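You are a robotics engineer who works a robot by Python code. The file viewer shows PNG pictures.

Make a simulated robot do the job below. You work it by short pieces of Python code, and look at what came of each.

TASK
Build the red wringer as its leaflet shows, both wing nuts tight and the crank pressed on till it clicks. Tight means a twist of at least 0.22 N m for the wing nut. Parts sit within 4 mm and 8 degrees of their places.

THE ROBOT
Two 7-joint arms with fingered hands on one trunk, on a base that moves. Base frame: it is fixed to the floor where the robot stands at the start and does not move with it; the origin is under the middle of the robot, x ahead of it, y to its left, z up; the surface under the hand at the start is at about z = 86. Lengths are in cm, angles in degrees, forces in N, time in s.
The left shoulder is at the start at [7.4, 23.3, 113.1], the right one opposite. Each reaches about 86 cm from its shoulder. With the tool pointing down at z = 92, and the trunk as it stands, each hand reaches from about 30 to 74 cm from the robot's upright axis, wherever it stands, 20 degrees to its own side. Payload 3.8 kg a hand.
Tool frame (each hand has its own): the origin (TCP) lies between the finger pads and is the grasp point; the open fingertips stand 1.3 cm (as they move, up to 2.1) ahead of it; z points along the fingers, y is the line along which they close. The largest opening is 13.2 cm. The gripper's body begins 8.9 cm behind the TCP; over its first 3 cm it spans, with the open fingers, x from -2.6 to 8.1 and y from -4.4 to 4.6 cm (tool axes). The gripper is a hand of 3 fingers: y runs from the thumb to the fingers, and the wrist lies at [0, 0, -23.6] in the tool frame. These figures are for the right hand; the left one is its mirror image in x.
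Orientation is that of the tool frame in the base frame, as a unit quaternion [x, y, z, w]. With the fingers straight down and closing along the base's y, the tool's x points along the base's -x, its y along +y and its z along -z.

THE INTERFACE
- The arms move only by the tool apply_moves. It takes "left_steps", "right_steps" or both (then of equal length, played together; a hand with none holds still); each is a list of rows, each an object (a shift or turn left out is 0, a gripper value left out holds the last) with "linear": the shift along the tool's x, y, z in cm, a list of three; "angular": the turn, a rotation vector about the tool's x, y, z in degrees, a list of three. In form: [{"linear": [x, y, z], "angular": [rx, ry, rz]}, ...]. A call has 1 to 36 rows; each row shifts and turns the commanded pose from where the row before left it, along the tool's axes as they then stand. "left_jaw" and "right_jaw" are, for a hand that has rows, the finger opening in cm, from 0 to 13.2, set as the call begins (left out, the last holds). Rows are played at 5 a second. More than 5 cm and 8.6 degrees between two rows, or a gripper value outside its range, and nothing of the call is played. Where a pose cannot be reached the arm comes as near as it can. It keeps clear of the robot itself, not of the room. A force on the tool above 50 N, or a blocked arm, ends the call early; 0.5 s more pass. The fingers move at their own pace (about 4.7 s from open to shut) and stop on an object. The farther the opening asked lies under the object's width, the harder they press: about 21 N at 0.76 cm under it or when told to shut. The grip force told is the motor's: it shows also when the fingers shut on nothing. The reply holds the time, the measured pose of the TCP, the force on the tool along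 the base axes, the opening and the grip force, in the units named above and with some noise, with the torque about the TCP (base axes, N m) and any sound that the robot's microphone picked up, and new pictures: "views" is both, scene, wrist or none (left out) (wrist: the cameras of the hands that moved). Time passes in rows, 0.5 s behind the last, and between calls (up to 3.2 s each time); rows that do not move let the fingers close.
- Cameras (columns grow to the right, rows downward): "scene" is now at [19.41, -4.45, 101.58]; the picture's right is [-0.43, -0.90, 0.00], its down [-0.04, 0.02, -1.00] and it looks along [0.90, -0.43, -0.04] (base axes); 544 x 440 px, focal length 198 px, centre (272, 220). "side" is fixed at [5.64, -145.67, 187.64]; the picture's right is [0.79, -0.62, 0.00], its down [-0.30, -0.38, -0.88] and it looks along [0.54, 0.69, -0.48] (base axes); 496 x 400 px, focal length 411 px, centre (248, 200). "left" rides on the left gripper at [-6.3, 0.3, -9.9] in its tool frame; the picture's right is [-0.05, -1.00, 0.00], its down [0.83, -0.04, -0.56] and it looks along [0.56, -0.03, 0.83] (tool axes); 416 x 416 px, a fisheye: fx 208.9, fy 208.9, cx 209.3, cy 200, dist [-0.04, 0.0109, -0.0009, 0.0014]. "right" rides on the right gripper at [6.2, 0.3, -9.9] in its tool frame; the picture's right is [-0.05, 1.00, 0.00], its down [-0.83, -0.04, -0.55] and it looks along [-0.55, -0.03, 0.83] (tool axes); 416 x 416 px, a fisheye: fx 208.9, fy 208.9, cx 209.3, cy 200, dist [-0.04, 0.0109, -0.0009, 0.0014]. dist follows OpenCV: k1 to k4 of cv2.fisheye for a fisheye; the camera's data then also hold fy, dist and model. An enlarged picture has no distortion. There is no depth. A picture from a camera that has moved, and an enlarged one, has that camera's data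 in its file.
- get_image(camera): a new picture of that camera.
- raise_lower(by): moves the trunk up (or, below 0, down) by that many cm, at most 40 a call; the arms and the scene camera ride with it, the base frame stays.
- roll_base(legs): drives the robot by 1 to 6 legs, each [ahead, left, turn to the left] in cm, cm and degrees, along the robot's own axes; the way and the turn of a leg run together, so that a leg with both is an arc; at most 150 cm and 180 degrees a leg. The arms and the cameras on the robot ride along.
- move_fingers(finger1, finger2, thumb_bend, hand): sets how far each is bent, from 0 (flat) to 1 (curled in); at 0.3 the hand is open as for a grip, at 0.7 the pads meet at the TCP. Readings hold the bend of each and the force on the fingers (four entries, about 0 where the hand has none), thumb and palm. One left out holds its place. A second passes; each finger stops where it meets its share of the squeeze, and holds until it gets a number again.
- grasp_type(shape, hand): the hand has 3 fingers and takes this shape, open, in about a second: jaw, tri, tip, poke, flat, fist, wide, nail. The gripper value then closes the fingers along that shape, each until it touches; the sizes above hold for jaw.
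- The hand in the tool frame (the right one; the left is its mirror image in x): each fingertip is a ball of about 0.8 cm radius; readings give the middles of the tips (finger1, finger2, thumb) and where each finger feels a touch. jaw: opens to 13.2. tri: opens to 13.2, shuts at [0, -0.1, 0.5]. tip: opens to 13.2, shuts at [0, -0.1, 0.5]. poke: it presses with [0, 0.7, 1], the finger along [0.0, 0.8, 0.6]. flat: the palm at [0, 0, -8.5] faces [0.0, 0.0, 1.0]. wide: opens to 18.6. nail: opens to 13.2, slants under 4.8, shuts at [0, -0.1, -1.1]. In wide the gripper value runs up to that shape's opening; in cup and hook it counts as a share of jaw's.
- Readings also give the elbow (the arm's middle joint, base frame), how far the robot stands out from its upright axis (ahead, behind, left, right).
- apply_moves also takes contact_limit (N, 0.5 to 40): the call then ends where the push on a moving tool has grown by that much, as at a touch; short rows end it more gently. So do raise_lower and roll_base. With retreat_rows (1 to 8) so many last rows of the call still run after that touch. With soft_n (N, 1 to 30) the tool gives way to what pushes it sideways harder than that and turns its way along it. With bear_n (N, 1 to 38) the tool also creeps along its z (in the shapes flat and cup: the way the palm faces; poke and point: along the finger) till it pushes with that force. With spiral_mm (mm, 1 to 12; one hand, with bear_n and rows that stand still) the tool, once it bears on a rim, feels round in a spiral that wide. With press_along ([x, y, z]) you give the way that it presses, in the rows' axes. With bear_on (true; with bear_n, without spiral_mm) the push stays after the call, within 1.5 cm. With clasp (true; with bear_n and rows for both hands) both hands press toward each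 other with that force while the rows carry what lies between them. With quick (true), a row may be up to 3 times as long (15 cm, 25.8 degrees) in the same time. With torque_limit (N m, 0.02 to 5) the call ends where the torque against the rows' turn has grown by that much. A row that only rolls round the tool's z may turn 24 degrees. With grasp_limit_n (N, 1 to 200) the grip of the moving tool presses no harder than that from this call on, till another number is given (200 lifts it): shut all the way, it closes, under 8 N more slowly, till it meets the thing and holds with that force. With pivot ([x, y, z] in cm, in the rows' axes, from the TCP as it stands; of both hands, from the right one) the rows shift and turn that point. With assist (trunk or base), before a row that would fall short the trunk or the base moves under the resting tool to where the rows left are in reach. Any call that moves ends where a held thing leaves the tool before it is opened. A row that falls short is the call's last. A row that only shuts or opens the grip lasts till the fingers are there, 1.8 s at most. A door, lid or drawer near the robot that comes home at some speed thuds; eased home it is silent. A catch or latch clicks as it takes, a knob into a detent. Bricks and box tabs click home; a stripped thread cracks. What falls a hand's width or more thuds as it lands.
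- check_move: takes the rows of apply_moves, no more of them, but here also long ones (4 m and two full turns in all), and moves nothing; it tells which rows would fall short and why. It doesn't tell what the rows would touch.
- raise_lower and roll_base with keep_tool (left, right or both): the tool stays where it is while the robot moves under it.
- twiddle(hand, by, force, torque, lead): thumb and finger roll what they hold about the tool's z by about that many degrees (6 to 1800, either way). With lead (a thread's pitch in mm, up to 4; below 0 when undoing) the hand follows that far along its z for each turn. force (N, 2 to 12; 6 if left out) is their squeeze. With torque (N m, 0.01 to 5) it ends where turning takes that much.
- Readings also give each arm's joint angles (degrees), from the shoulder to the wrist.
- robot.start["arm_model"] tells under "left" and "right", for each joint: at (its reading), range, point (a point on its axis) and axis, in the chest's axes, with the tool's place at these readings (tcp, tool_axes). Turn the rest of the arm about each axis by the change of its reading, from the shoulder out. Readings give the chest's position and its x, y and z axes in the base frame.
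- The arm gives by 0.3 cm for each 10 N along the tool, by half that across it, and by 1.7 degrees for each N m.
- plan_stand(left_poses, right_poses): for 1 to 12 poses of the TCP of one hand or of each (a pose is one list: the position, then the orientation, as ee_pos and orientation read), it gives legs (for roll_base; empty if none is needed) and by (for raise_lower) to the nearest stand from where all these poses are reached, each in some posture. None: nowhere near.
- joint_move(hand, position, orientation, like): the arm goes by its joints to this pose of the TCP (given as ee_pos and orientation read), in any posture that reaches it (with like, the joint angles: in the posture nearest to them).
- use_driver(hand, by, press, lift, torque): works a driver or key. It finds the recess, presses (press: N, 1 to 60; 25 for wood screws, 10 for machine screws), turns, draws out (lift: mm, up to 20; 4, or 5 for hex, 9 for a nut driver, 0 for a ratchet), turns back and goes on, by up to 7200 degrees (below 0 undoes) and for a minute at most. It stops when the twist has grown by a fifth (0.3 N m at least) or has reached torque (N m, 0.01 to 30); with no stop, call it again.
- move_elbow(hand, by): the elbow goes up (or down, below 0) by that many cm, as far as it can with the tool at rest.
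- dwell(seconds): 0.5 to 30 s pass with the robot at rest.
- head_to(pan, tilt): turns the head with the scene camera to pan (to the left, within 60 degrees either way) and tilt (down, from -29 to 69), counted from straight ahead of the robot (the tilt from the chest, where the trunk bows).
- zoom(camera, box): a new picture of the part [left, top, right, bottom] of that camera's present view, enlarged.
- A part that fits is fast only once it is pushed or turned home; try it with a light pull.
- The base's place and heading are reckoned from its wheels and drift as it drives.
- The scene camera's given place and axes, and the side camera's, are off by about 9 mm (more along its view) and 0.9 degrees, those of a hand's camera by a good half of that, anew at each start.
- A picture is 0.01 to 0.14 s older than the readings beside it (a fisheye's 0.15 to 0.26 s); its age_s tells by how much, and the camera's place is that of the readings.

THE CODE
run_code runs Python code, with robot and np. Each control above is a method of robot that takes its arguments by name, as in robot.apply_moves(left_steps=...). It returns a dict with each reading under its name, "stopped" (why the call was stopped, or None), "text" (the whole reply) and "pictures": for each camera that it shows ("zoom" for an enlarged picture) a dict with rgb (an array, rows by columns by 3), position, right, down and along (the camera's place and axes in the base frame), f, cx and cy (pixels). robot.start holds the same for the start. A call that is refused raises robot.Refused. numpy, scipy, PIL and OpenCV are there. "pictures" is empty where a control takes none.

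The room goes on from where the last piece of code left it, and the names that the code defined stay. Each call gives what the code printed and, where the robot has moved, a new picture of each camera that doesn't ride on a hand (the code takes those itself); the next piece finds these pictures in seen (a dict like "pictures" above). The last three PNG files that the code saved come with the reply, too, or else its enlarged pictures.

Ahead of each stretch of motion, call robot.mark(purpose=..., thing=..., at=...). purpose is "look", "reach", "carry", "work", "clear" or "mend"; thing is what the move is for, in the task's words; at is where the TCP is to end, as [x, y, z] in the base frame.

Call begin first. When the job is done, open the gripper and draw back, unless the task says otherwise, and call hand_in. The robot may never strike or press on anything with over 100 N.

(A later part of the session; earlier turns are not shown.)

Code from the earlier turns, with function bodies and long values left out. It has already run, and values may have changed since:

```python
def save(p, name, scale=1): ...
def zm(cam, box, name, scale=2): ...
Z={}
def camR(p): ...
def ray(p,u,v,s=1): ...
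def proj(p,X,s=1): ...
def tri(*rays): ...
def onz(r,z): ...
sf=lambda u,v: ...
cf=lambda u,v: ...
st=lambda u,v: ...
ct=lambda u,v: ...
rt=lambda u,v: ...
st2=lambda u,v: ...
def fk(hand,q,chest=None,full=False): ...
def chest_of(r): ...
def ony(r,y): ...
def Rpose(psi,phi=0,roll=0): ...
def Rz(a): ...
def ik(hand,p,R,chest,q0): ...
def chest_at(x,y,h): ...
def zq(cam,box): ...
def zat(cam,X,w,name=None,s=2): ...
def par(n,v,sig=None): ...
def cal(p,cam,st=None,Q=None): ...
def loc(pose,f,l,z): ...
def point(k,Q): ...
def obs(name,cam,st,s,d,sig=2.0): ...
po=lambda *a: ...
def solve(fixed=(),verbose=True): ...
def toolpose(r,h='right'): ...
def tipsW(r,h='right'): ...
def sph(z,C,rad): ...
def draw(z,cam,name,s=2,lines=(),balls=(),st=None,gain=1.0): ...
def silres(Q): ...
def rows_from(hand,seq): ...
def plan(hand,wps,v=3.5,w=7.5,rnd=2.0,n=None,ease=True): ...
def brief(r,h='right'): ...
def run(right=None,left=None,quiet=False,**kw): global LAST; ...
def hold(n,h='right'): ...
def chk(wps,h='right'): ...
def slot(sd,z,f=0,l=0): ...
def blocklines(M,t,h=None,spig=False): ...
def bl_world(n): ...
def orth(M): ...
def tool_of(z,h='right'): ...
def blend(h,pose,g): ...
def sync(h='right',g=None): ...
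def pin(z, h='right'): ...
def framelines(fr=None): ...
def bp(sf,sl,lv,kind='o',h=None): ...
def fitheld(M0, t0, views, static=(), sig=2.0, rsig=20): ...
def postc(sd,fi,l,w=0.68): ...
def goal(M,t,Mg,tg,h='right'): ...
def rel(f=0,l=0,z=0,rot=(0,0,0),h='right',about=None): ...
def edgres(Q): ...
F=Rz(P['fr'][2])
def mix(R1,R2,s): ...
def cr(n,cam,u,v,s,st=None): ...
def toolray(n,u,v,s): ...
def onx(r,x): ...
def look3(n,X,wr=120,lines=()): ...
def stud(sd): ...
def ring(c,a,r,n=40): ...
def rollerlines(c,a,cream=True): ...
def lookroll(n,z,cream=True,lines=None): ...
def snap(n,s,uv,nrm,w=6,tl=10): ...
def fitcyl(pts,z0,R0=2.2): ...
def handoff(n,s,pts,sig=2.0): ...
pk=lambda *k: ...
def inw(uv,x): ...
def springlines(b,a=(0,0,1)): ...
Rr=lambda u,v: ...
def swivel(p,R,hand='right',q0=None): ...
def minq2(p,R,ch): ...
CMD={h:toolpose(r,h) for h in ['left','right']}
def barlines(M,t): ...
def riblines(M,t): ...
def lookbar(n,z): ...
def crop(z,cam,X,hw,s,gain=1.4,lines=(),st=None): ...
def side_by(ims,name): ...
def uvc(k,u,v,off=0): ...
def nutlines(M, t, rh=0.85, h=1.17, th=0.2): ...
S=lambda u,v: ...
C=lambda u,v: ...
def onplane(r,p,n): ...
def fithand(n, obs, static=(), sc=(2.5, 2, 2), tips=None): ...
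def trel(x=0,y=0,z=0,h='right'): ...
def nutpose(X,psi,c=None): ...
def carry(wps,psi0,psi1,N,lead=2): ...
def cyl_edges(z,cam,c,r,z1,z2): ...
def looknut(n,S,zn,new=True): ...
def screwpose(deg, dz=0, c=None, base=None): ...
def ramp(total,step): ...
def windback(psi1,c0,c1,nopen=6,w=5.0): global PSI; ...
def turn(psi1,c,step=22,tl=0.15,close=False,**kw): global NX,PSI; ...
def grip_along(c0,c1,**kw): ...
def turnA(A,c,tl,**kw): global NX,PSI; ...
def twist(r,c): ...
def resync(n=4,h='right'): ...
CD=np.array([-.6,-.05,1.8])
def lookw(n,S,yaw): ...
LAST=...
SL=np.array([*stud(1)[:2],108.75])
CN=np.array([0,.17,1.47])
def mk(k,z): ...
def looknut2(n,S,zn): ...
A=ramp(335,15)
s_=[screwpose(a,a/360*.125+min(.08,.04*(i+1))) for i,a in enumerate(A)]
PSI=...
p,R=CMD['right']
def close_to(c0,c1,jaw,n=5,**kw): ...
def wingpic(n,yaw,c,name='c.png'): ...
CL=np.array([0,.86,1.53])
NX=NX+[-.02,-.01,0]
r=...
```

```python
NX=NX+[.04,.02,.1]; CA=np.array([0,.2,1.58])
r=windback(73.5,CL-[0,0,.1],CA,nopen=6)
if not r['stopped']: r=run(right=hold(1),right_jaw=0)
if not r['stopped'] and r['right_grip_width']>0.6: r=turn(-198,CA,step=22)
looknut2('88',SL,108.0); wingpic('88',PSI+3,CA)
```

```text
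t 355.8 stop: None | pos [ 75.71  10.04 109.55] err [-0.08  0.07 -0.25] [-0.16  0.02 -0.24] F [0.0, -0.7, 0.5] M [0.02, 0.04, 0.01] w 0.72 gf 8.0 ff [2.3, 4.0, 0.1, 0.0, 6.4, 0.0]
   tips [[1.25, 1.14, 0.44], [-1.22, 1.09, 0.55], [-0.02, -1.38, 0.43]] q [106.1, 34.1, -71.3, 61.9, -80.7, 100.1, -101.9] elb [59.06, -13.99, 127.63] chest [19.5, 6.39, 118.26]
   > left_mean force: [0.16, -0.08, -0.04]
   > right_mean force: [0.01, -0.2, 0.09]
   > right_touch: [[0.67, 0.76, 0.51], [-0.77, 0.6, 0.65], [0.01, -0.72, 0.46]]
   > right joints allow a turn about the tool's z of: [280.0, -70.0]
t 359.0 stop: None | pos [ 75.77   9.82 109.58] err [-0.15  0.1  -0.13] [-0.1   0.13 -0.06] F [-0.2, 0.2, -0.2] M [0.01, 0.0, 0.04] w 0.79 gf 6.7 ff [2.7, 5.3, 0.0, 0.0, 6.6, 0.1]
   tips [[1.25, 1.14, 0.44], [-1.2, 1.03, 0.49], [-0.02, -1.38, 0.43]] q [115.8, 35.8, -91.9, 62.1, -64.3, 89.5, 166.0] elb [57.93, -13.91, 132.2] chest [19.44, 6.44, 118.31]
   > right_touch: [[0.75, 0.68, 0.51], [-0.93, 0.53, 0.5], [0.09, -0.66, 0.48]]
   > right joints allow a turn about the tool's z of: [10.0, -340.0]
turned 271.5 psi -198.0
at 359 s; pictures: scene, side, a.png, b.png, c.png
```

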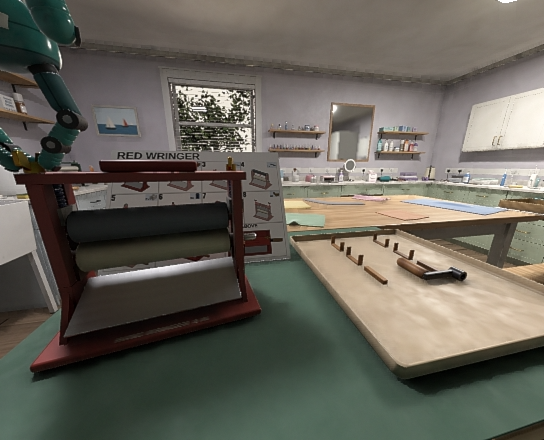

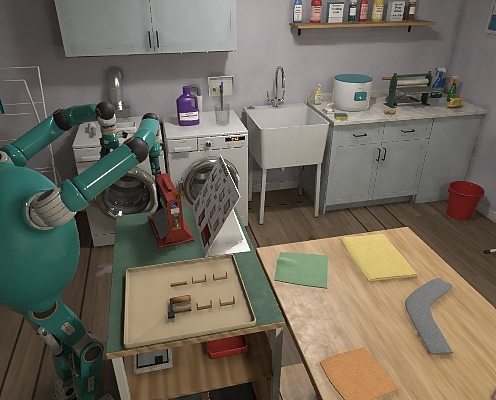

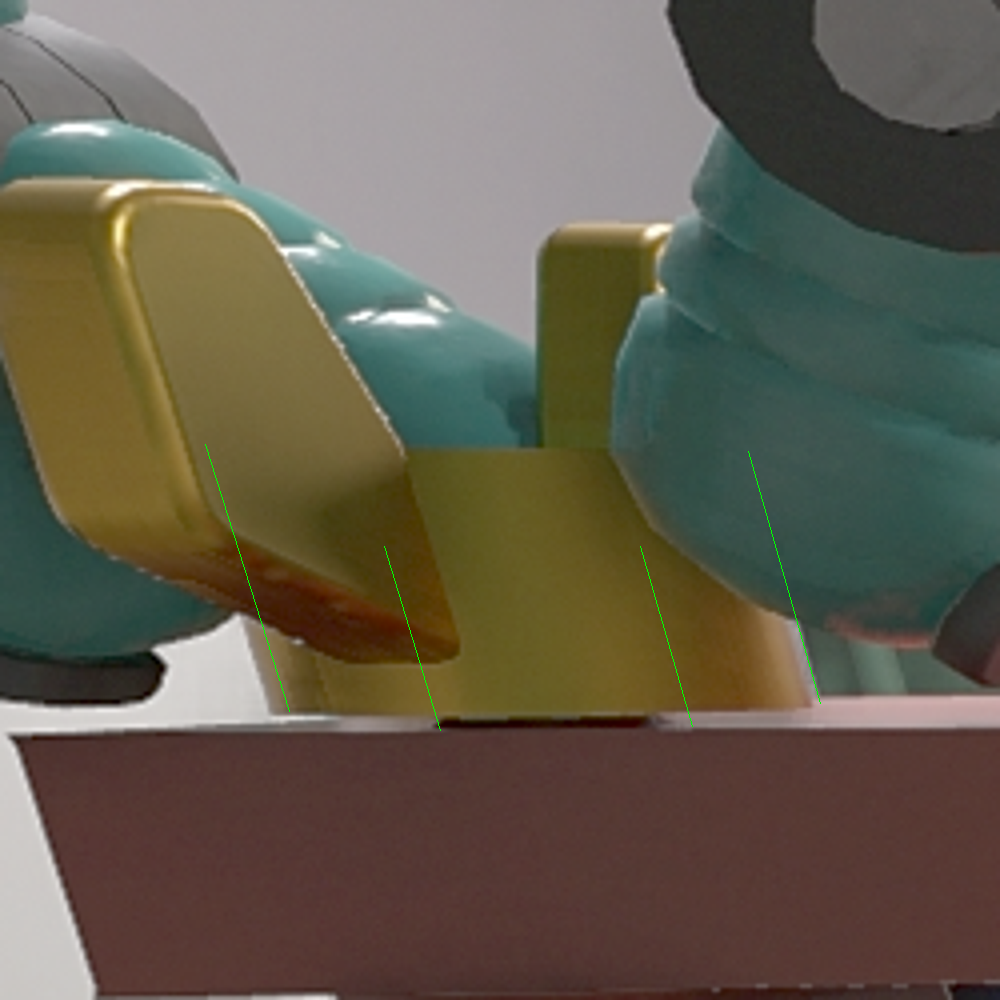

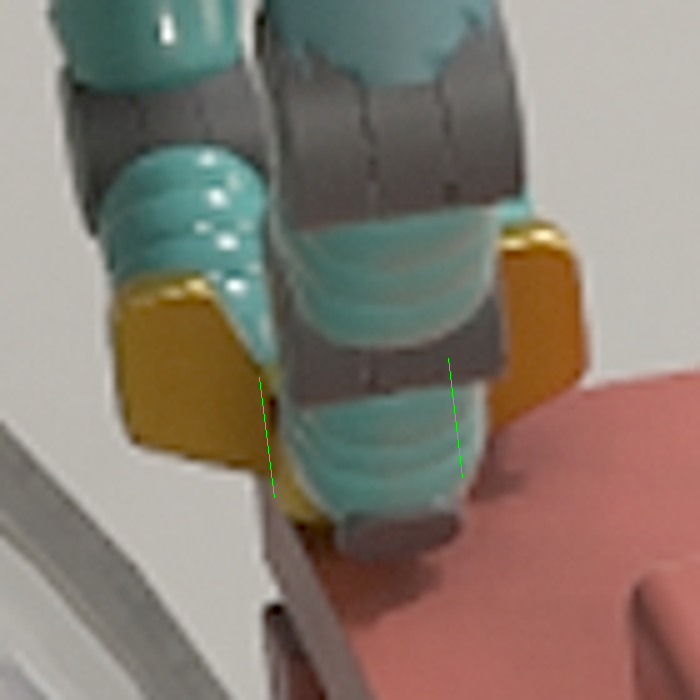

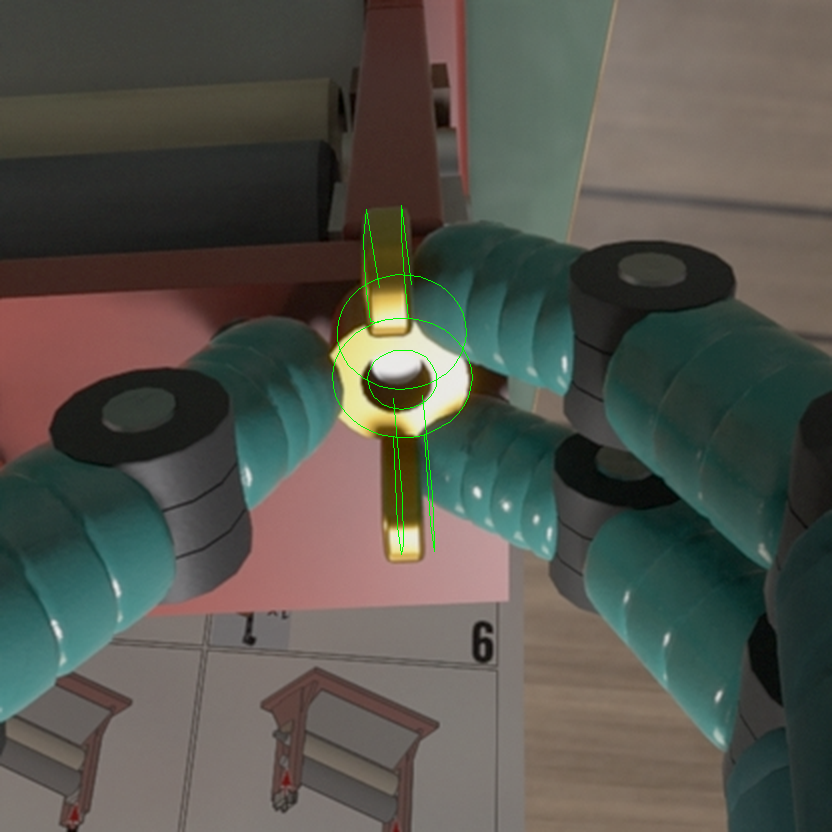

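```python
CD=np.array([-.6,-.05,1.78]); NX=NX+[-.03,0,0]
r=windback(122.5,CA,CD,nopen=7)
if not r['stopped']: r=close_to(np.array([0,.2,1.78]),CD,1.3,grasp_limit_n=200,quiet=True)
if not r['stopped']: r=turnA(np.cumsum([9,18,18,18,16,14,12,10]+[8]*24),CD,0.11)
print('twist',twist(r,CD))
looknut2('89',SL,107.9); wingpic('89',PSI+38,CD)
```

```text
t 372.1 stop: stopped in row 26 (right hand): the torque grew by the amount asked; the commanded pose is now the measured one | pos [ 75.43   9.5  109.66] err [0. 0. 0.] [0. 0. 0.] F [0.7, -1.3, 0.5] M [0.03, 0.06, 0.09] w 1.39 gf 2.0 ff [0.1, 2.6, 0.1, 0.1, 3.0, 0.1]
   tips [[1.21, 1.22, 0.49], [-1.16, 1.48, 0.58], [-0.05, -1.64, 0.32]] q [111.7, 36.8, -83.0, 64.0, -71.1, 93.6, 99.9] elb [58.33, -15.16, 130.43] chest [19.49, 6.42, 118.29]
   > right_touch: [-, [-1.5, 0.97, 0.61], [0.39, -0.95, 0.39]]
   > right joints allow a turn about the tool's z of: [70.0, -270.0]
   > stopped in row 26 (right hand): the torque grew by the amount asked; the commanded pose is now the measured one
turned 250.8294460156014 psi -128.3294460156014
twist 0.09842497796941342
at 372 s; pictures: scene, side, a.png, b.png, c.png
```

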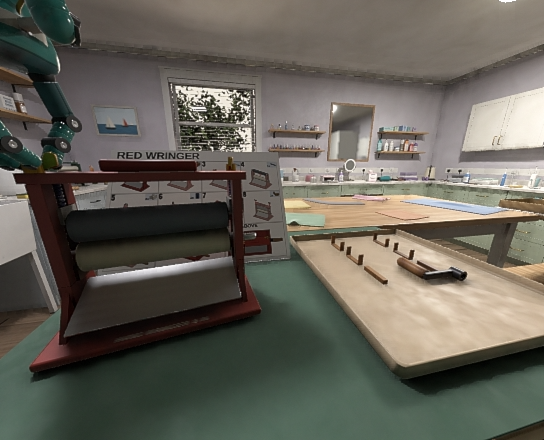

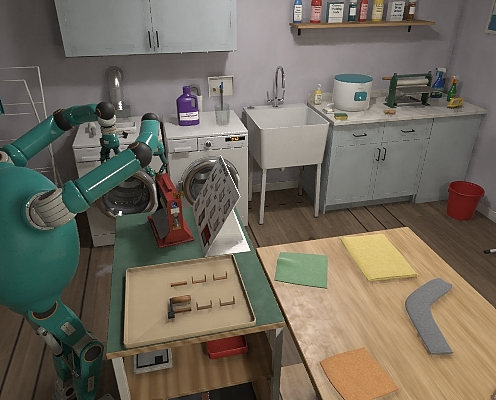

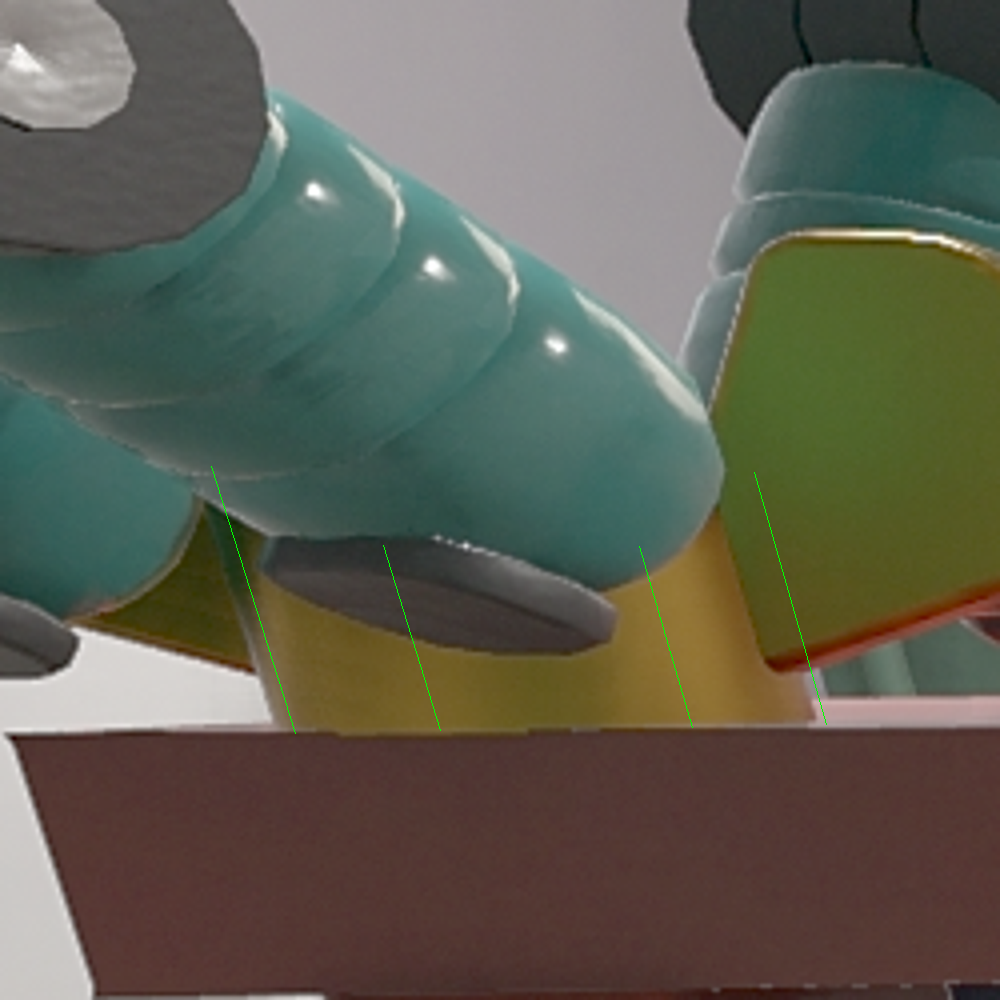

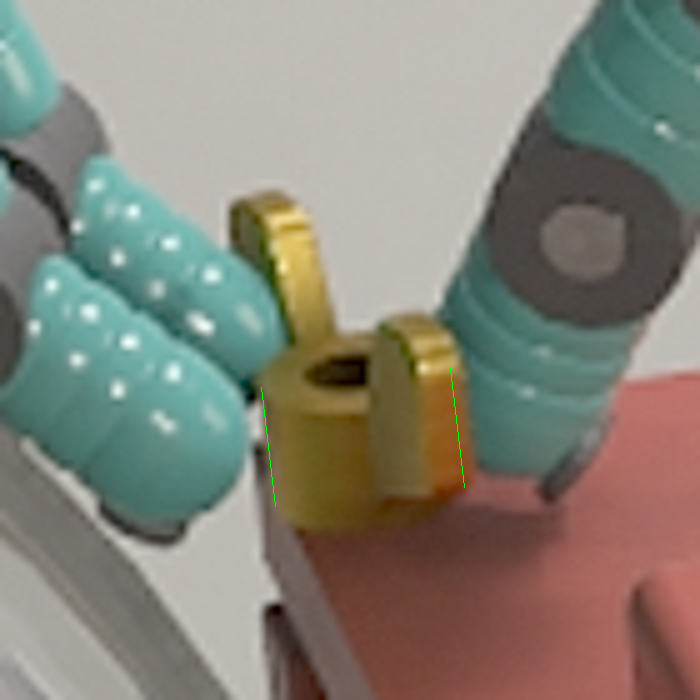

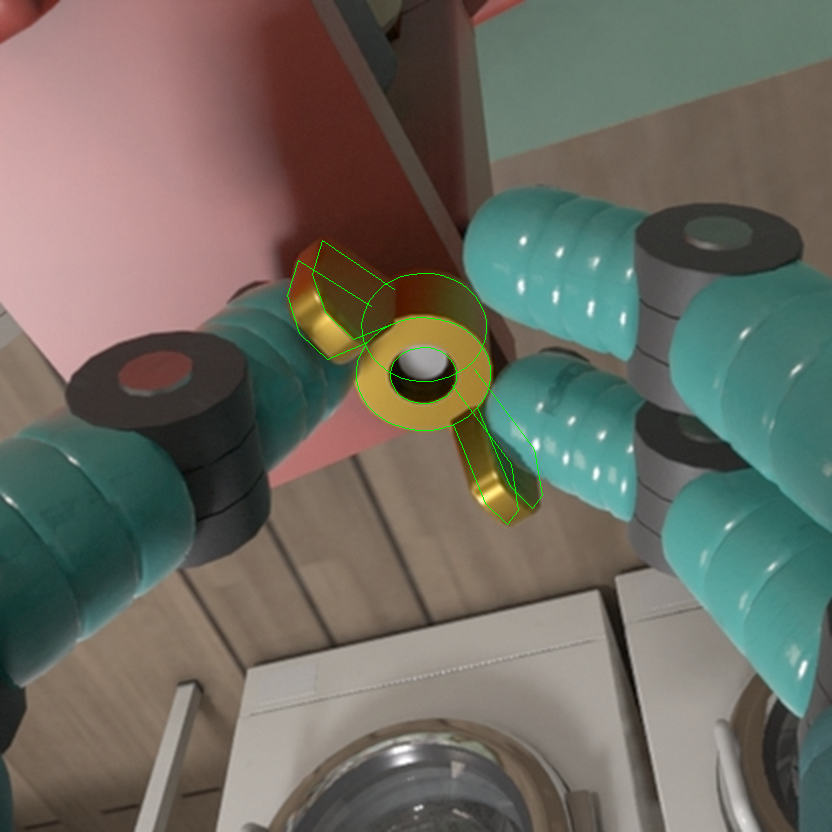

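```python
r=turnA(np.cumsum([1,2,2,2,2,2,2]+[1.5]*16),CD,0.25,right_jaw=0.8); print('twist',twist(r,CD))
looknut2('90',SL,107.9); wingpic('90',PSI+40,CD)
```

```text
t 378.6 stop: stopped in row 15 (right hand): the torque grew by the amount asked; the commanded pose is now the measured one | pos [ 75.4    9.67 109.66] err [0. 0. 0.] [0. 0. 0.] F [0.5, -1.5, 0.8] M [0.0, 0.0, 0.25] w 1.22 gf 10.9 ff [0.0, 9.9, 0.0, 0.0, 11.2, 0.1]
   tips [[1.12, 0.47, 0.25], [-1.19, 1.58, 0.6], [-0.01, -1.34, 0.4]] q [112.6, 36.7, -84.8, 63.8, -69.6, 92.8, 122.4] elb [58.24, -15.07, 130.81] chest [19.49, 6.42, 118.29]
   > right_touch: [-, [-1.47, 1.17, 0.59], [0.41, -0.92, 0.37]]
   > right joints allow a turn about the tool's z of: [50.0, -290.0]
   > stopped in row 15 (right hand): the torque grew by the amount asked; the commanded pose is now the measured one
turned 22.792120469273016 psi -151.12156648487442
twist 0.2594729788555835
at 379 s; pictures: scene, side, a.png, b.png, c.png
```

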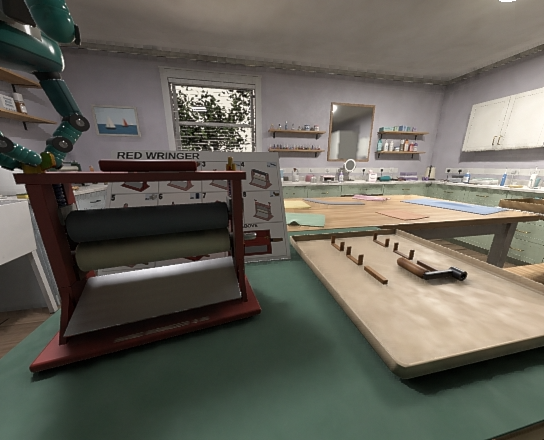

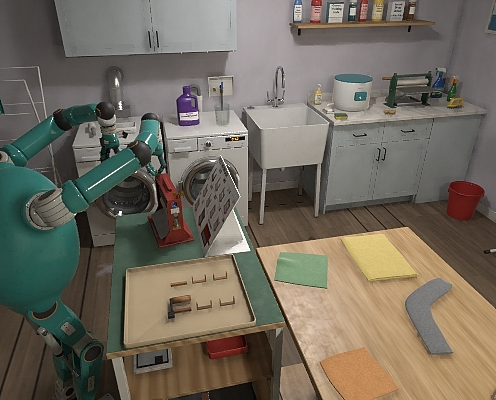

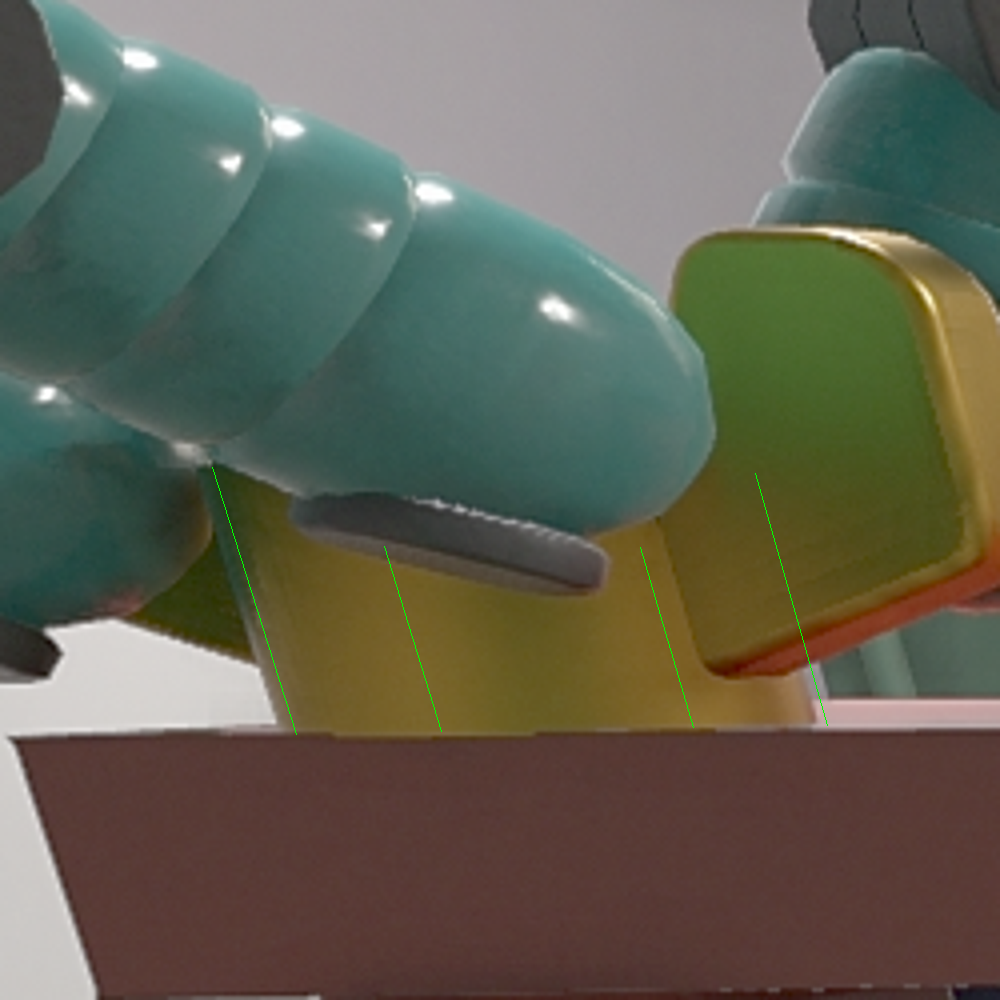

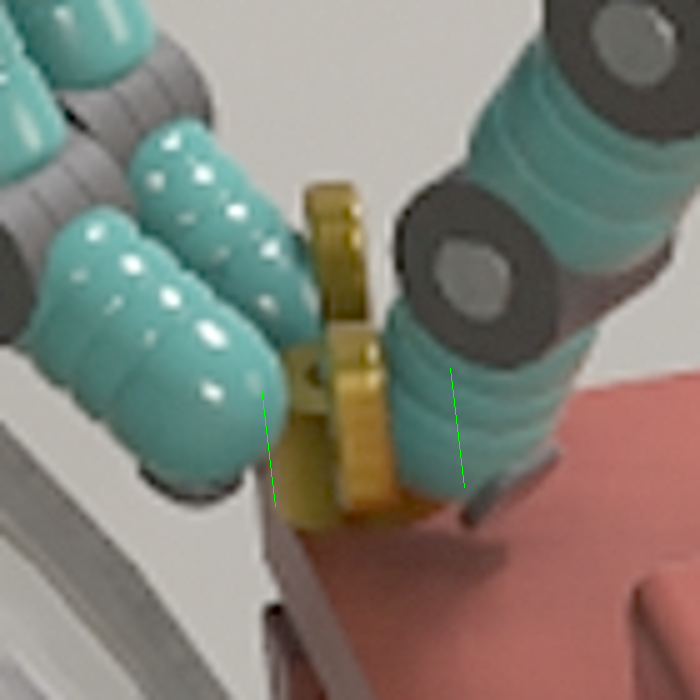

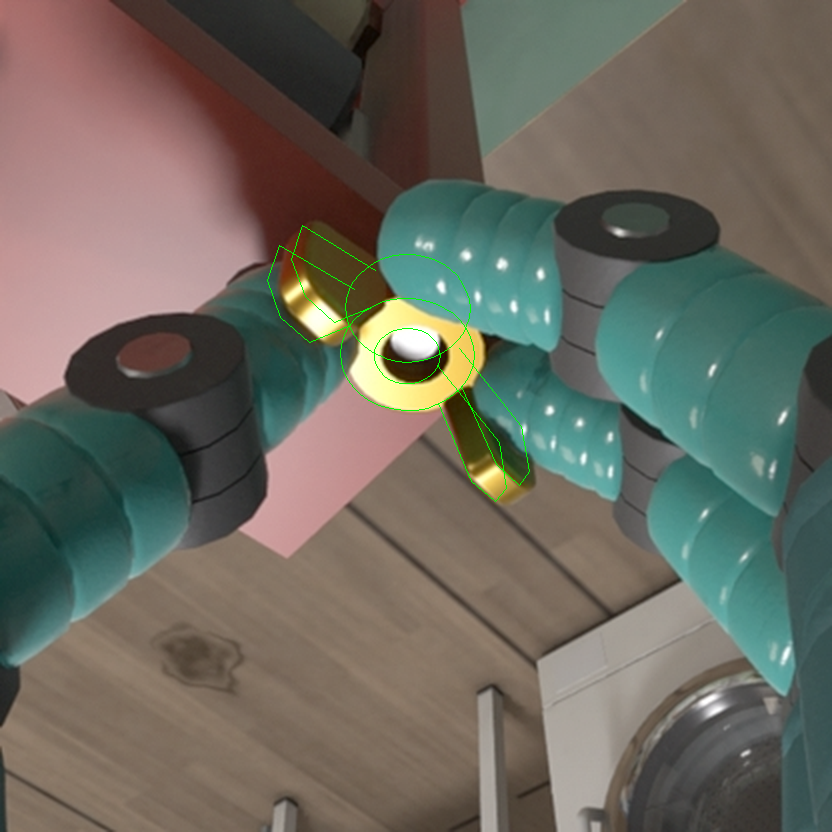

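```python
r=turnA([1.2,2.6,4,5,5,5],CD,0.16); print('twist',twist(r,CD))
Z['c91k']=zat('scene',(51,-47,88),91); draw(Z['c91k'],'scene','a.png',2,gain=1.4)
Z['s91k']=zat('side',(51,-47,88),50); draw(Z['s91k'],'side','b.png',2,gain=1.4)
Z['s91s']=zat('side',slot(-1,96.3,l=-2),42); draw(Z['s91s'],'side','c.png',2,gain=1.4)
```

```text
t 380.6 stop: None | pos [ 75.38   9.69 109.67] err [-0.   -0.03 -0.14] [ 0.31  0.18 -1.03] F [0.2, -0.9, -0.5] M [0.06, 0.03, 0.41] w 1.26 gf 11.3 ff [0.0, 12.7, 0.0, 0.1, 13.6, 0.1]
   tips [[1.12, 0.47, 0.25], [-1.19, 1.58, 0.6], [-0.12, -1.45, 0.39]] q [112.7, 36.8, -85.1, 63.9, -69.2, 92.5, 127.4] elb [58.12, -14.71, 131.02] chest [19.48, 6.42, 118.29]
   > left_mean force: [-0.17, -0.24, 0.18]
   > right_mean force: [0.77, -0.63, 0.47]
   > right_touch: [-, [-1.55, 1.23, 0.59], [0.4, -1.0, 0.37]]
   > right joints allow a turn about the tool's z of: [50.0, -300.0]
turned 5.0 psi -156.12156648487442
twist 0.4155142696127377
at 381 s; pictures: scene, side, a.png, b.png, c.png
```

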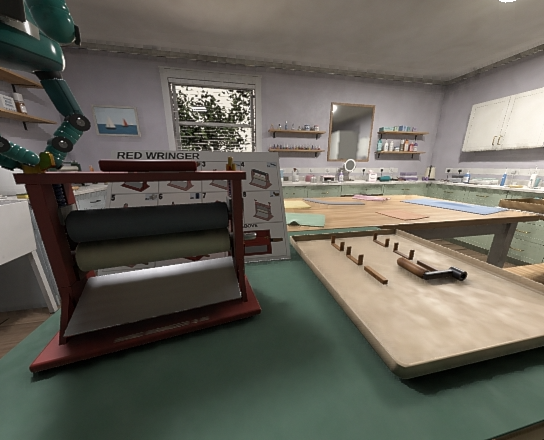

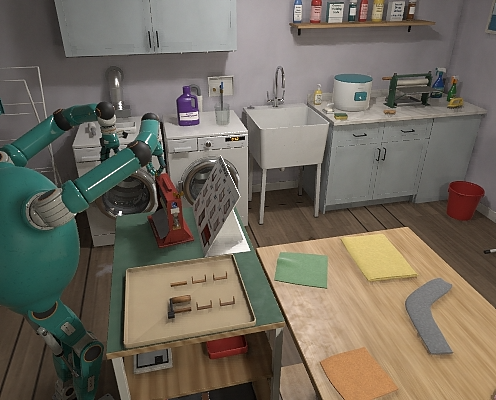

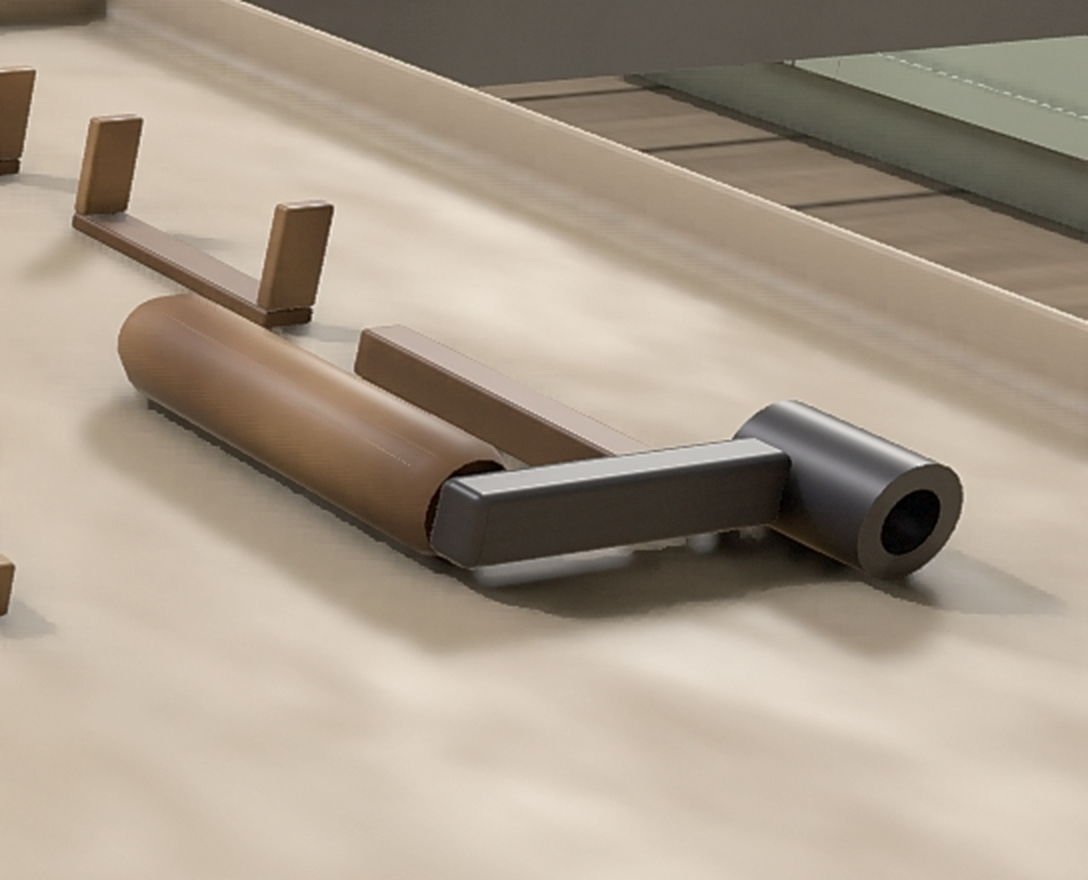

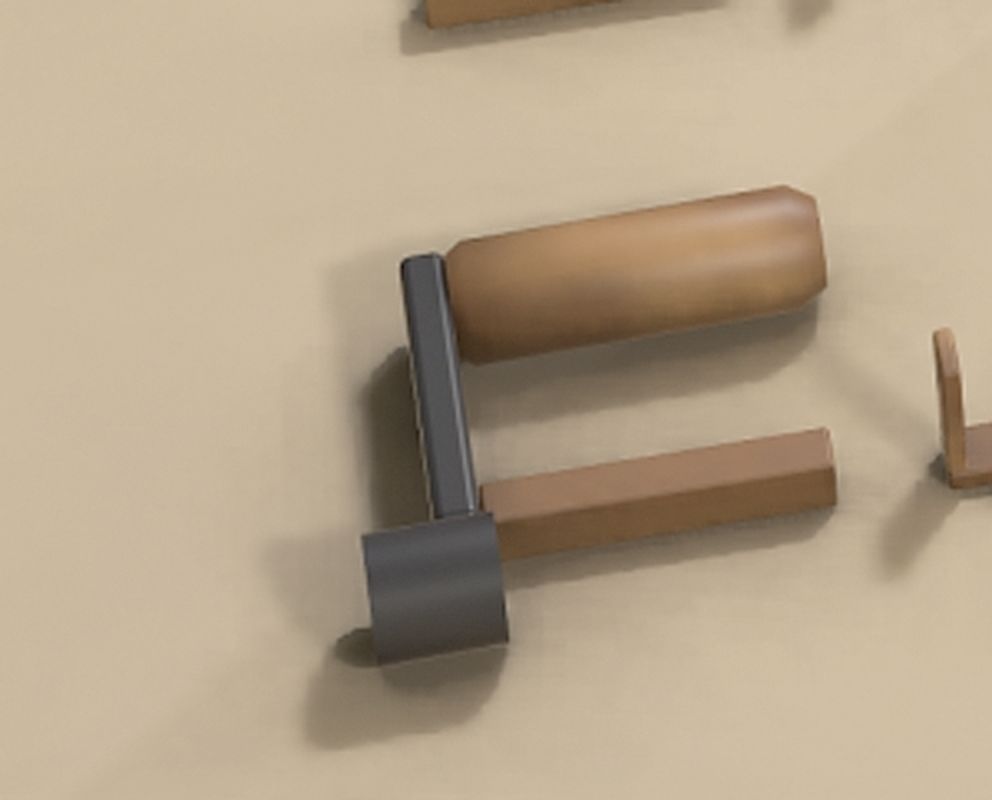

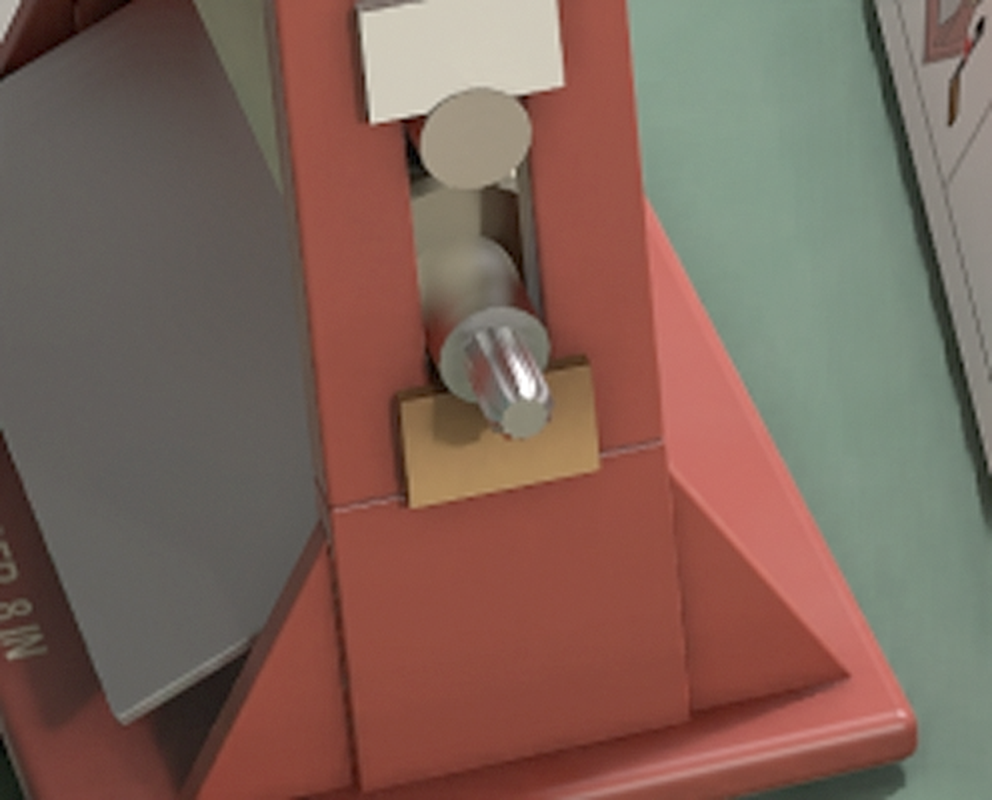

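```python
A0,e=tri(cr('c91k','scene',911,521,2),cr('s91k','side',370.5,600,2)); print('inner face',A0,e)
zz=A0[2]; A1=onz(cr('s91k','side',501.5,577,2),zz); H0=onz(cr('s91k','side',469,302.5,2),zz); H1=onz(cr('s91k','side',791.5,246,2),zz)
print(A1,np.linalg.norm(A1-A0),np.degrees(np.arctan2(*(A1-A0)[[1,0]])),H0,H1,np.degrees(np.arctan2(*(H1-H0)[[1,0]])))
yaw=np.degrees(np.arctan2(*(H1-H0)[[1,0]])); MK=Rz(yaw); print('handle',MK.T@(H0-A0),MK.T@(H1-A0))
for nm,a,b in (('arm top inner end',(484,495),(404,260)),('arm top outer end',(447,478),(440,254))):
    X,e=tri(cr('c91k','scene',*a,2),cr('s91k','side',*b,2)); print(nm,MK.T@(X-A0),e)
KD=dict(hl=2.2,hr=1.1,L=5.5,a0=1.2,a1=1.9,aw=.7,ae=6.2,gr=1.1,ge=8.4)
def cranklines(M,t):
    k=KD; L=[ring([0,0,0],[1,0,0],k['hr']),ring([0,0,0],[1,0,0],.61),ring([k['hl'],0,0],[1,0,0],k['hr']),ring([k['hl'],0,0],[1,0,0],.61),ring([k['a1']+.3,k['L'],0],[1,0,0],k['gr']),ring([k['ge']-.5,k['L'],0],[1,0,0],k['gr']),ring([k['ge'],k['L'],0],[1,0,0],.8)]
    for a in (k['a0'],k['a1']): L.append([[a,.85,k['aw']],[a,k['ae'],k['aw']],[a,k['ae'],-k['aw']],[a,.85,-k['aw']]])
    return [[M@np.array(p,float)+t for p in l] for l in L]
L=cranklines(MK,A0); draw(Z['c91k'],'scene','a.png',2,gain=1.4,lines=L); draw(Z['s91k'],'side','b.png',2,gain=1.4,lines=L)
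def shaftlines(f=0,z=96.35,dl=0): return [ring(slot(0,z,f=f,l=l+dl),F[:,1],r) for l,r in ((-12.88,.98),(-12.88,.58),(-14.95,.58),(-15.15,.42))]
Z['c91s']=zat('scene',slot(-1,96.3,l=-2),91)
a,_=crop(Z['c91s'],'scene',slot(-1,96.3,l=-2),90,3,gain=1.8,lines=shaftlines()); b,_=crop(Z['s91s'],'side',slot(-1,96.3,l=-2),54,5,lines=shaftlines()); side_by([a,b],'c.png')
```

```text
inner face [ 46.6  -49.96  87.52] [0.02, 0.02]
[ 48.58 -50.86  87.52] 2.17201362590961 -24.598882528341555 [ 51.43 -44.65  87.52] [ 56.64 -46.93  87.52] -23.643269512252132
handle [2.29 6.8  0.  ] [7.98 6.8  0.  ]
arm top inner end [1.31 7.47 0.66] [0.05, 0.05]
arm top outer end [1.94 7.5  0.63] [0.04, 0.04]
at 381 s; pictures: a.png, b.png, c.png
```

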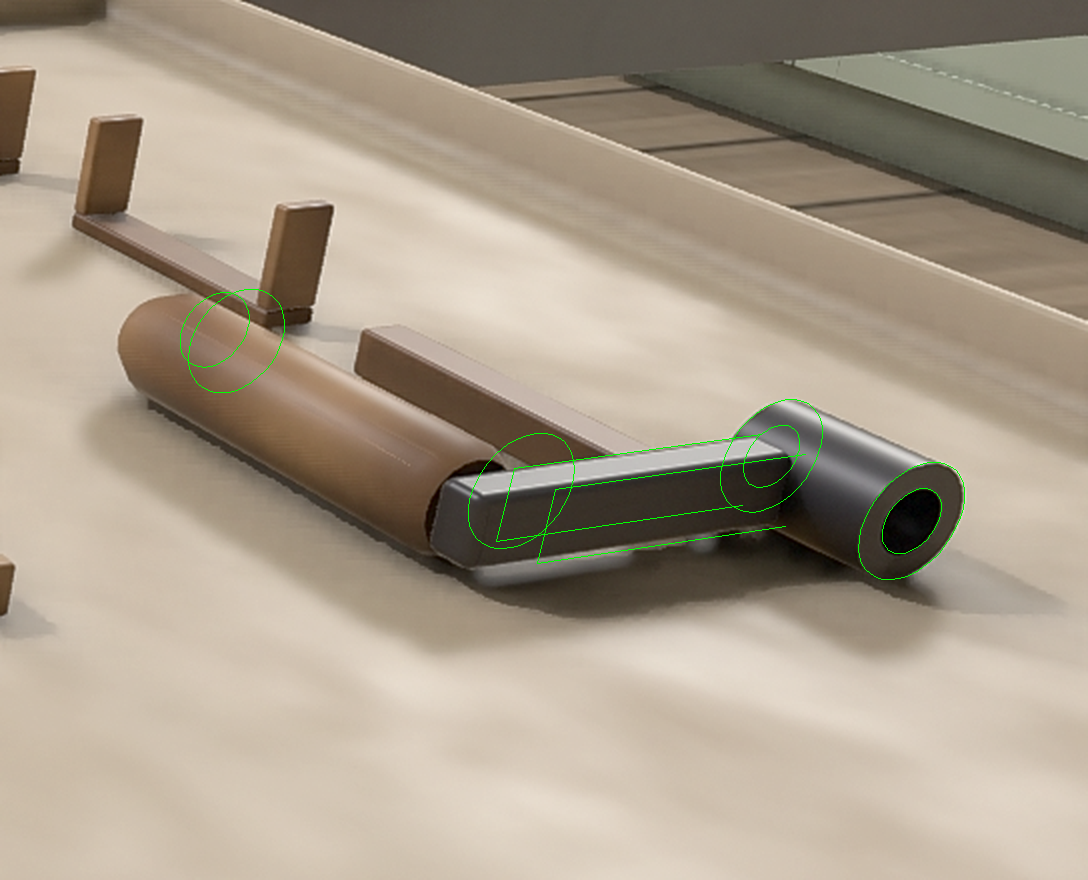

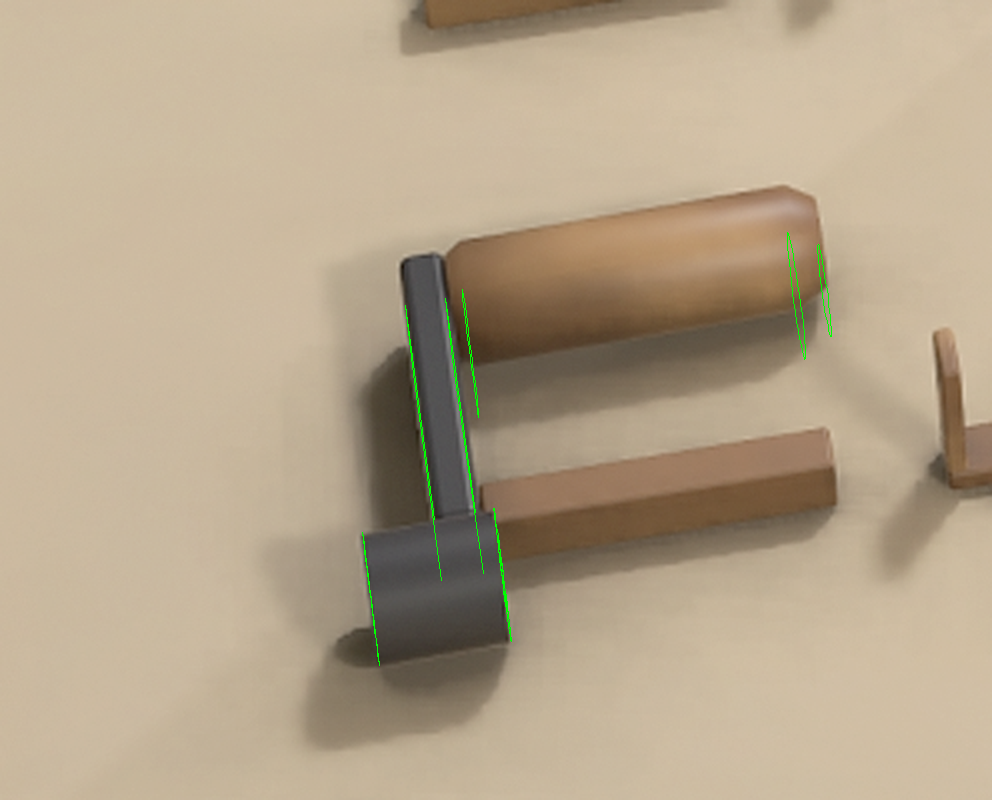

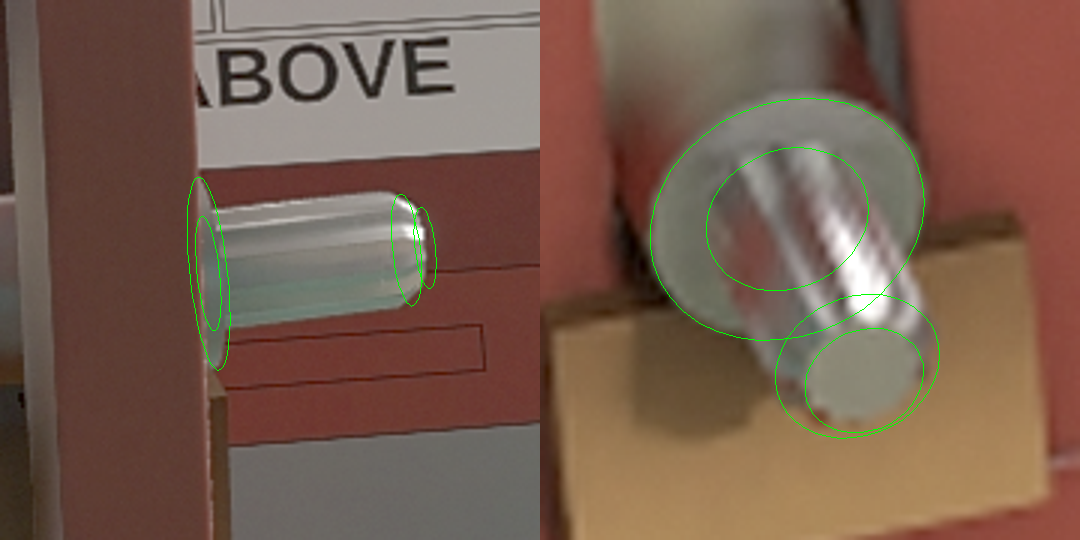

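```python
KD.update(hl=2.18,L=6.8,a0=1.22,a1=1.96,ae=7.55)
g,ph=np.radians(20),np.radians(6)
y_=np.array([np.sin(g),np.cos(g),0]); z_0=np.array([0,0,-1.]); x_0=np.cross(y_,z_0)
RT=np.c_[np.cos(ph)*x_0-np.sin(ph)*z_0,y_,np.cos(ph)*z_0+np.sin(ph)*x_0]; PT=np.array([3.65,3.45,0.55])
GK=(A0+MK@PT,MK@RT); print('grasp',GK[0],np.degrees(np.arctan2(GK[1][1,0],GK[1][0,0])))
def crankgoal(gap,theta=-6):
    # gap: distance of the hub's inner face from its home at the journal's end
    a=-F[:,1]; m=np.cos(np.radians(theta))*F[:,0]+np.sin(np.radians(theta))*np.array([0,0,1.]); return np.c_[a,m,np.cross(a,m)],slot(0,96.36,l=-12.88-gap)
def handat(M,t): return (t+M@PT,M@RT)
p,R=CMD['right']; Hk=(GK[0]+[0,0,3.8],GK[1])
Pre=handat(*crankgoal(9)); End=handat(*crankgoal(0))
wps=[(p+[0,0,3],R),((70,-16,114),mix(R,GK[1],.3)),((56,-42,101),mix(R,GK[1],.9)),Hk,GK,(GK[0]+[1,1,6],GK[1]),((57,-41,99),Rpose(-130)),((63,-35,100),Rpose(-40)),Pre,End]
chk(wps); print(End[0])
# clearance of hand points from the leaflet at the end and 3 cm before
Lb,Lt,Ll=np.array([75.4,-28.4,86.4]),np.array([89.2,-34.4,112.8]),np.array([106.8,4.3,112.7]); nL=np.cross(Lt-Lb,Ll-Lt); nL/=np.linalg.norm(nL); nL*=np.sign(nL[2])
for gap in (0,3,9):
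    q,S_=handat(*crankgoal(gap)); print(gap,[round(float((q+S_@np.array(v)-Lb)@nL-rad),1) for v,rad in (((2.1,8.9,-4.3),1),((-2.1,8.9,-4.3),1),((2.1,7.3,-1.7),.8),((1.2,6.3,.5),.8),((8.1,1.5,-9),0),((0,0,-23.6),6))])
```

```text
grasp [ 51.33 -48.26  88.07] 136.35673048774788
every row is in reach
right fingertips at the last pose, as now bent (base frame): [[73.8, -17.7, 96.3], [73.1, -20.2, 95.6], [71.4, -17.4, 96.2]]
[ 73.5  -18.46  96.55]
0 [2.6, 3.3, 3.2, 3.3, 11.4, 14.0]
3 [2.3, 2.9, 2.8, 2.9, 11.0, 13.7]
9 [1.5, 2.1, 2.0, 2.1, 10.2, 12.9]
at 381 s; pictures: scene, side
```

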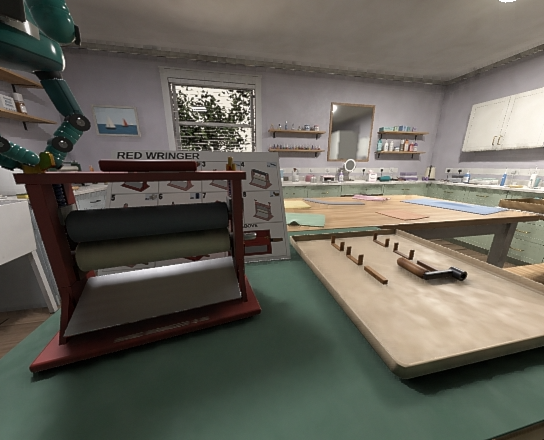

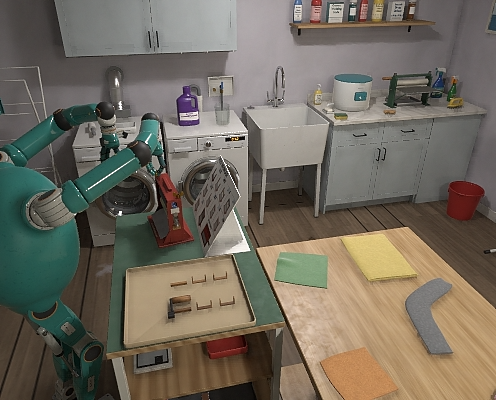

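```python
resync(); p,R=CMD['right']
robot.mark(purpose='clear',thing='wing nut',at=list(p+[0,0,2.8]))
r=run(right=[(p+[0,0,z],R) for z in (0.02,0.05,.2,1.2,2.8)],right_jaw=10.9,quiet=True)
if not r['stopped']:
    robot.mark(purpose='reach',thing='crank',at=list(GK[0]))
    Hk=(GK[0]+[0.2,-0.1,3.6],GK[1])
    s_=plan('right',[(p+[-1,-4,4.5],R),((70,-16,114),mix(R,GK[1],.2)),((56,-42,101),mix(R,GK[1],.85)),(Hk[0]+[0,0,2],Hk[1]),Hk],v=4.0)
    r=run(right=s_+[s_[-1]]*2); sync()
    L=cranklines(MK,A0); X=GK[0]+[0,0,1.5]
    Z['r93']=pin(zat('right',X,240)); draw(Z['r93'],'right','a.png',2.5,gain=1.3,lines=L)
    p,R=CMD['right']; B=[(p+R@np.array(t),0.75) for t in LAST['right_fingertips']]
    Z['c93']=zat('scene',X,110); draw(Z['c93'],'scene','b.png',2,gain=1.4,lines=L,balls=B)
    Z['s93']=zat('side',X,60); draw(Z['s93'],'side','c.png',2,gain=1.3,lines=L,balls=B)
```

```text
spread [0.05 0.04 0.01]
CMD [ 75.29   9.61 109.65]
t 388.2 stop: None | pos [ 51.15 -48.16  91.84] err [-0.38  0.2   0.17] [ 0.01  0.17 -0.08] F [0.4, -0.1, 1.0] M [-0.03, 0.03, 0.01] w 10.93 gf 0.0 ff [0.0, 0.0, 0.0, 0.0, 0.0, 0.1]
   tips [[1.25, 6.19, 0.56], [-1.2, 6.2, 0.58], [0.01, -6.41, 0.38]] q [89.7, 125.9, -113.1, 105.8, -72.4, 66.2, 132.7] elb [26.32, -47.31, 128.81] chest [19.49, 6.43, 118.27]
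   > left_mean force: [-0.09, 0.24, 0.45]
   > right_mean force: [-0.03, -0.59, 0.04]
   > right joints allow a turn about the tool's z of: [40.0, -300.0]
sync [ 51.4  -48.29  91.73] meas-cmd [-0.38  0.21  0.18] [-0.03  0.12 -0.13]
at 388 s; pictures: scene, side, a.png, b.png, c.png
```

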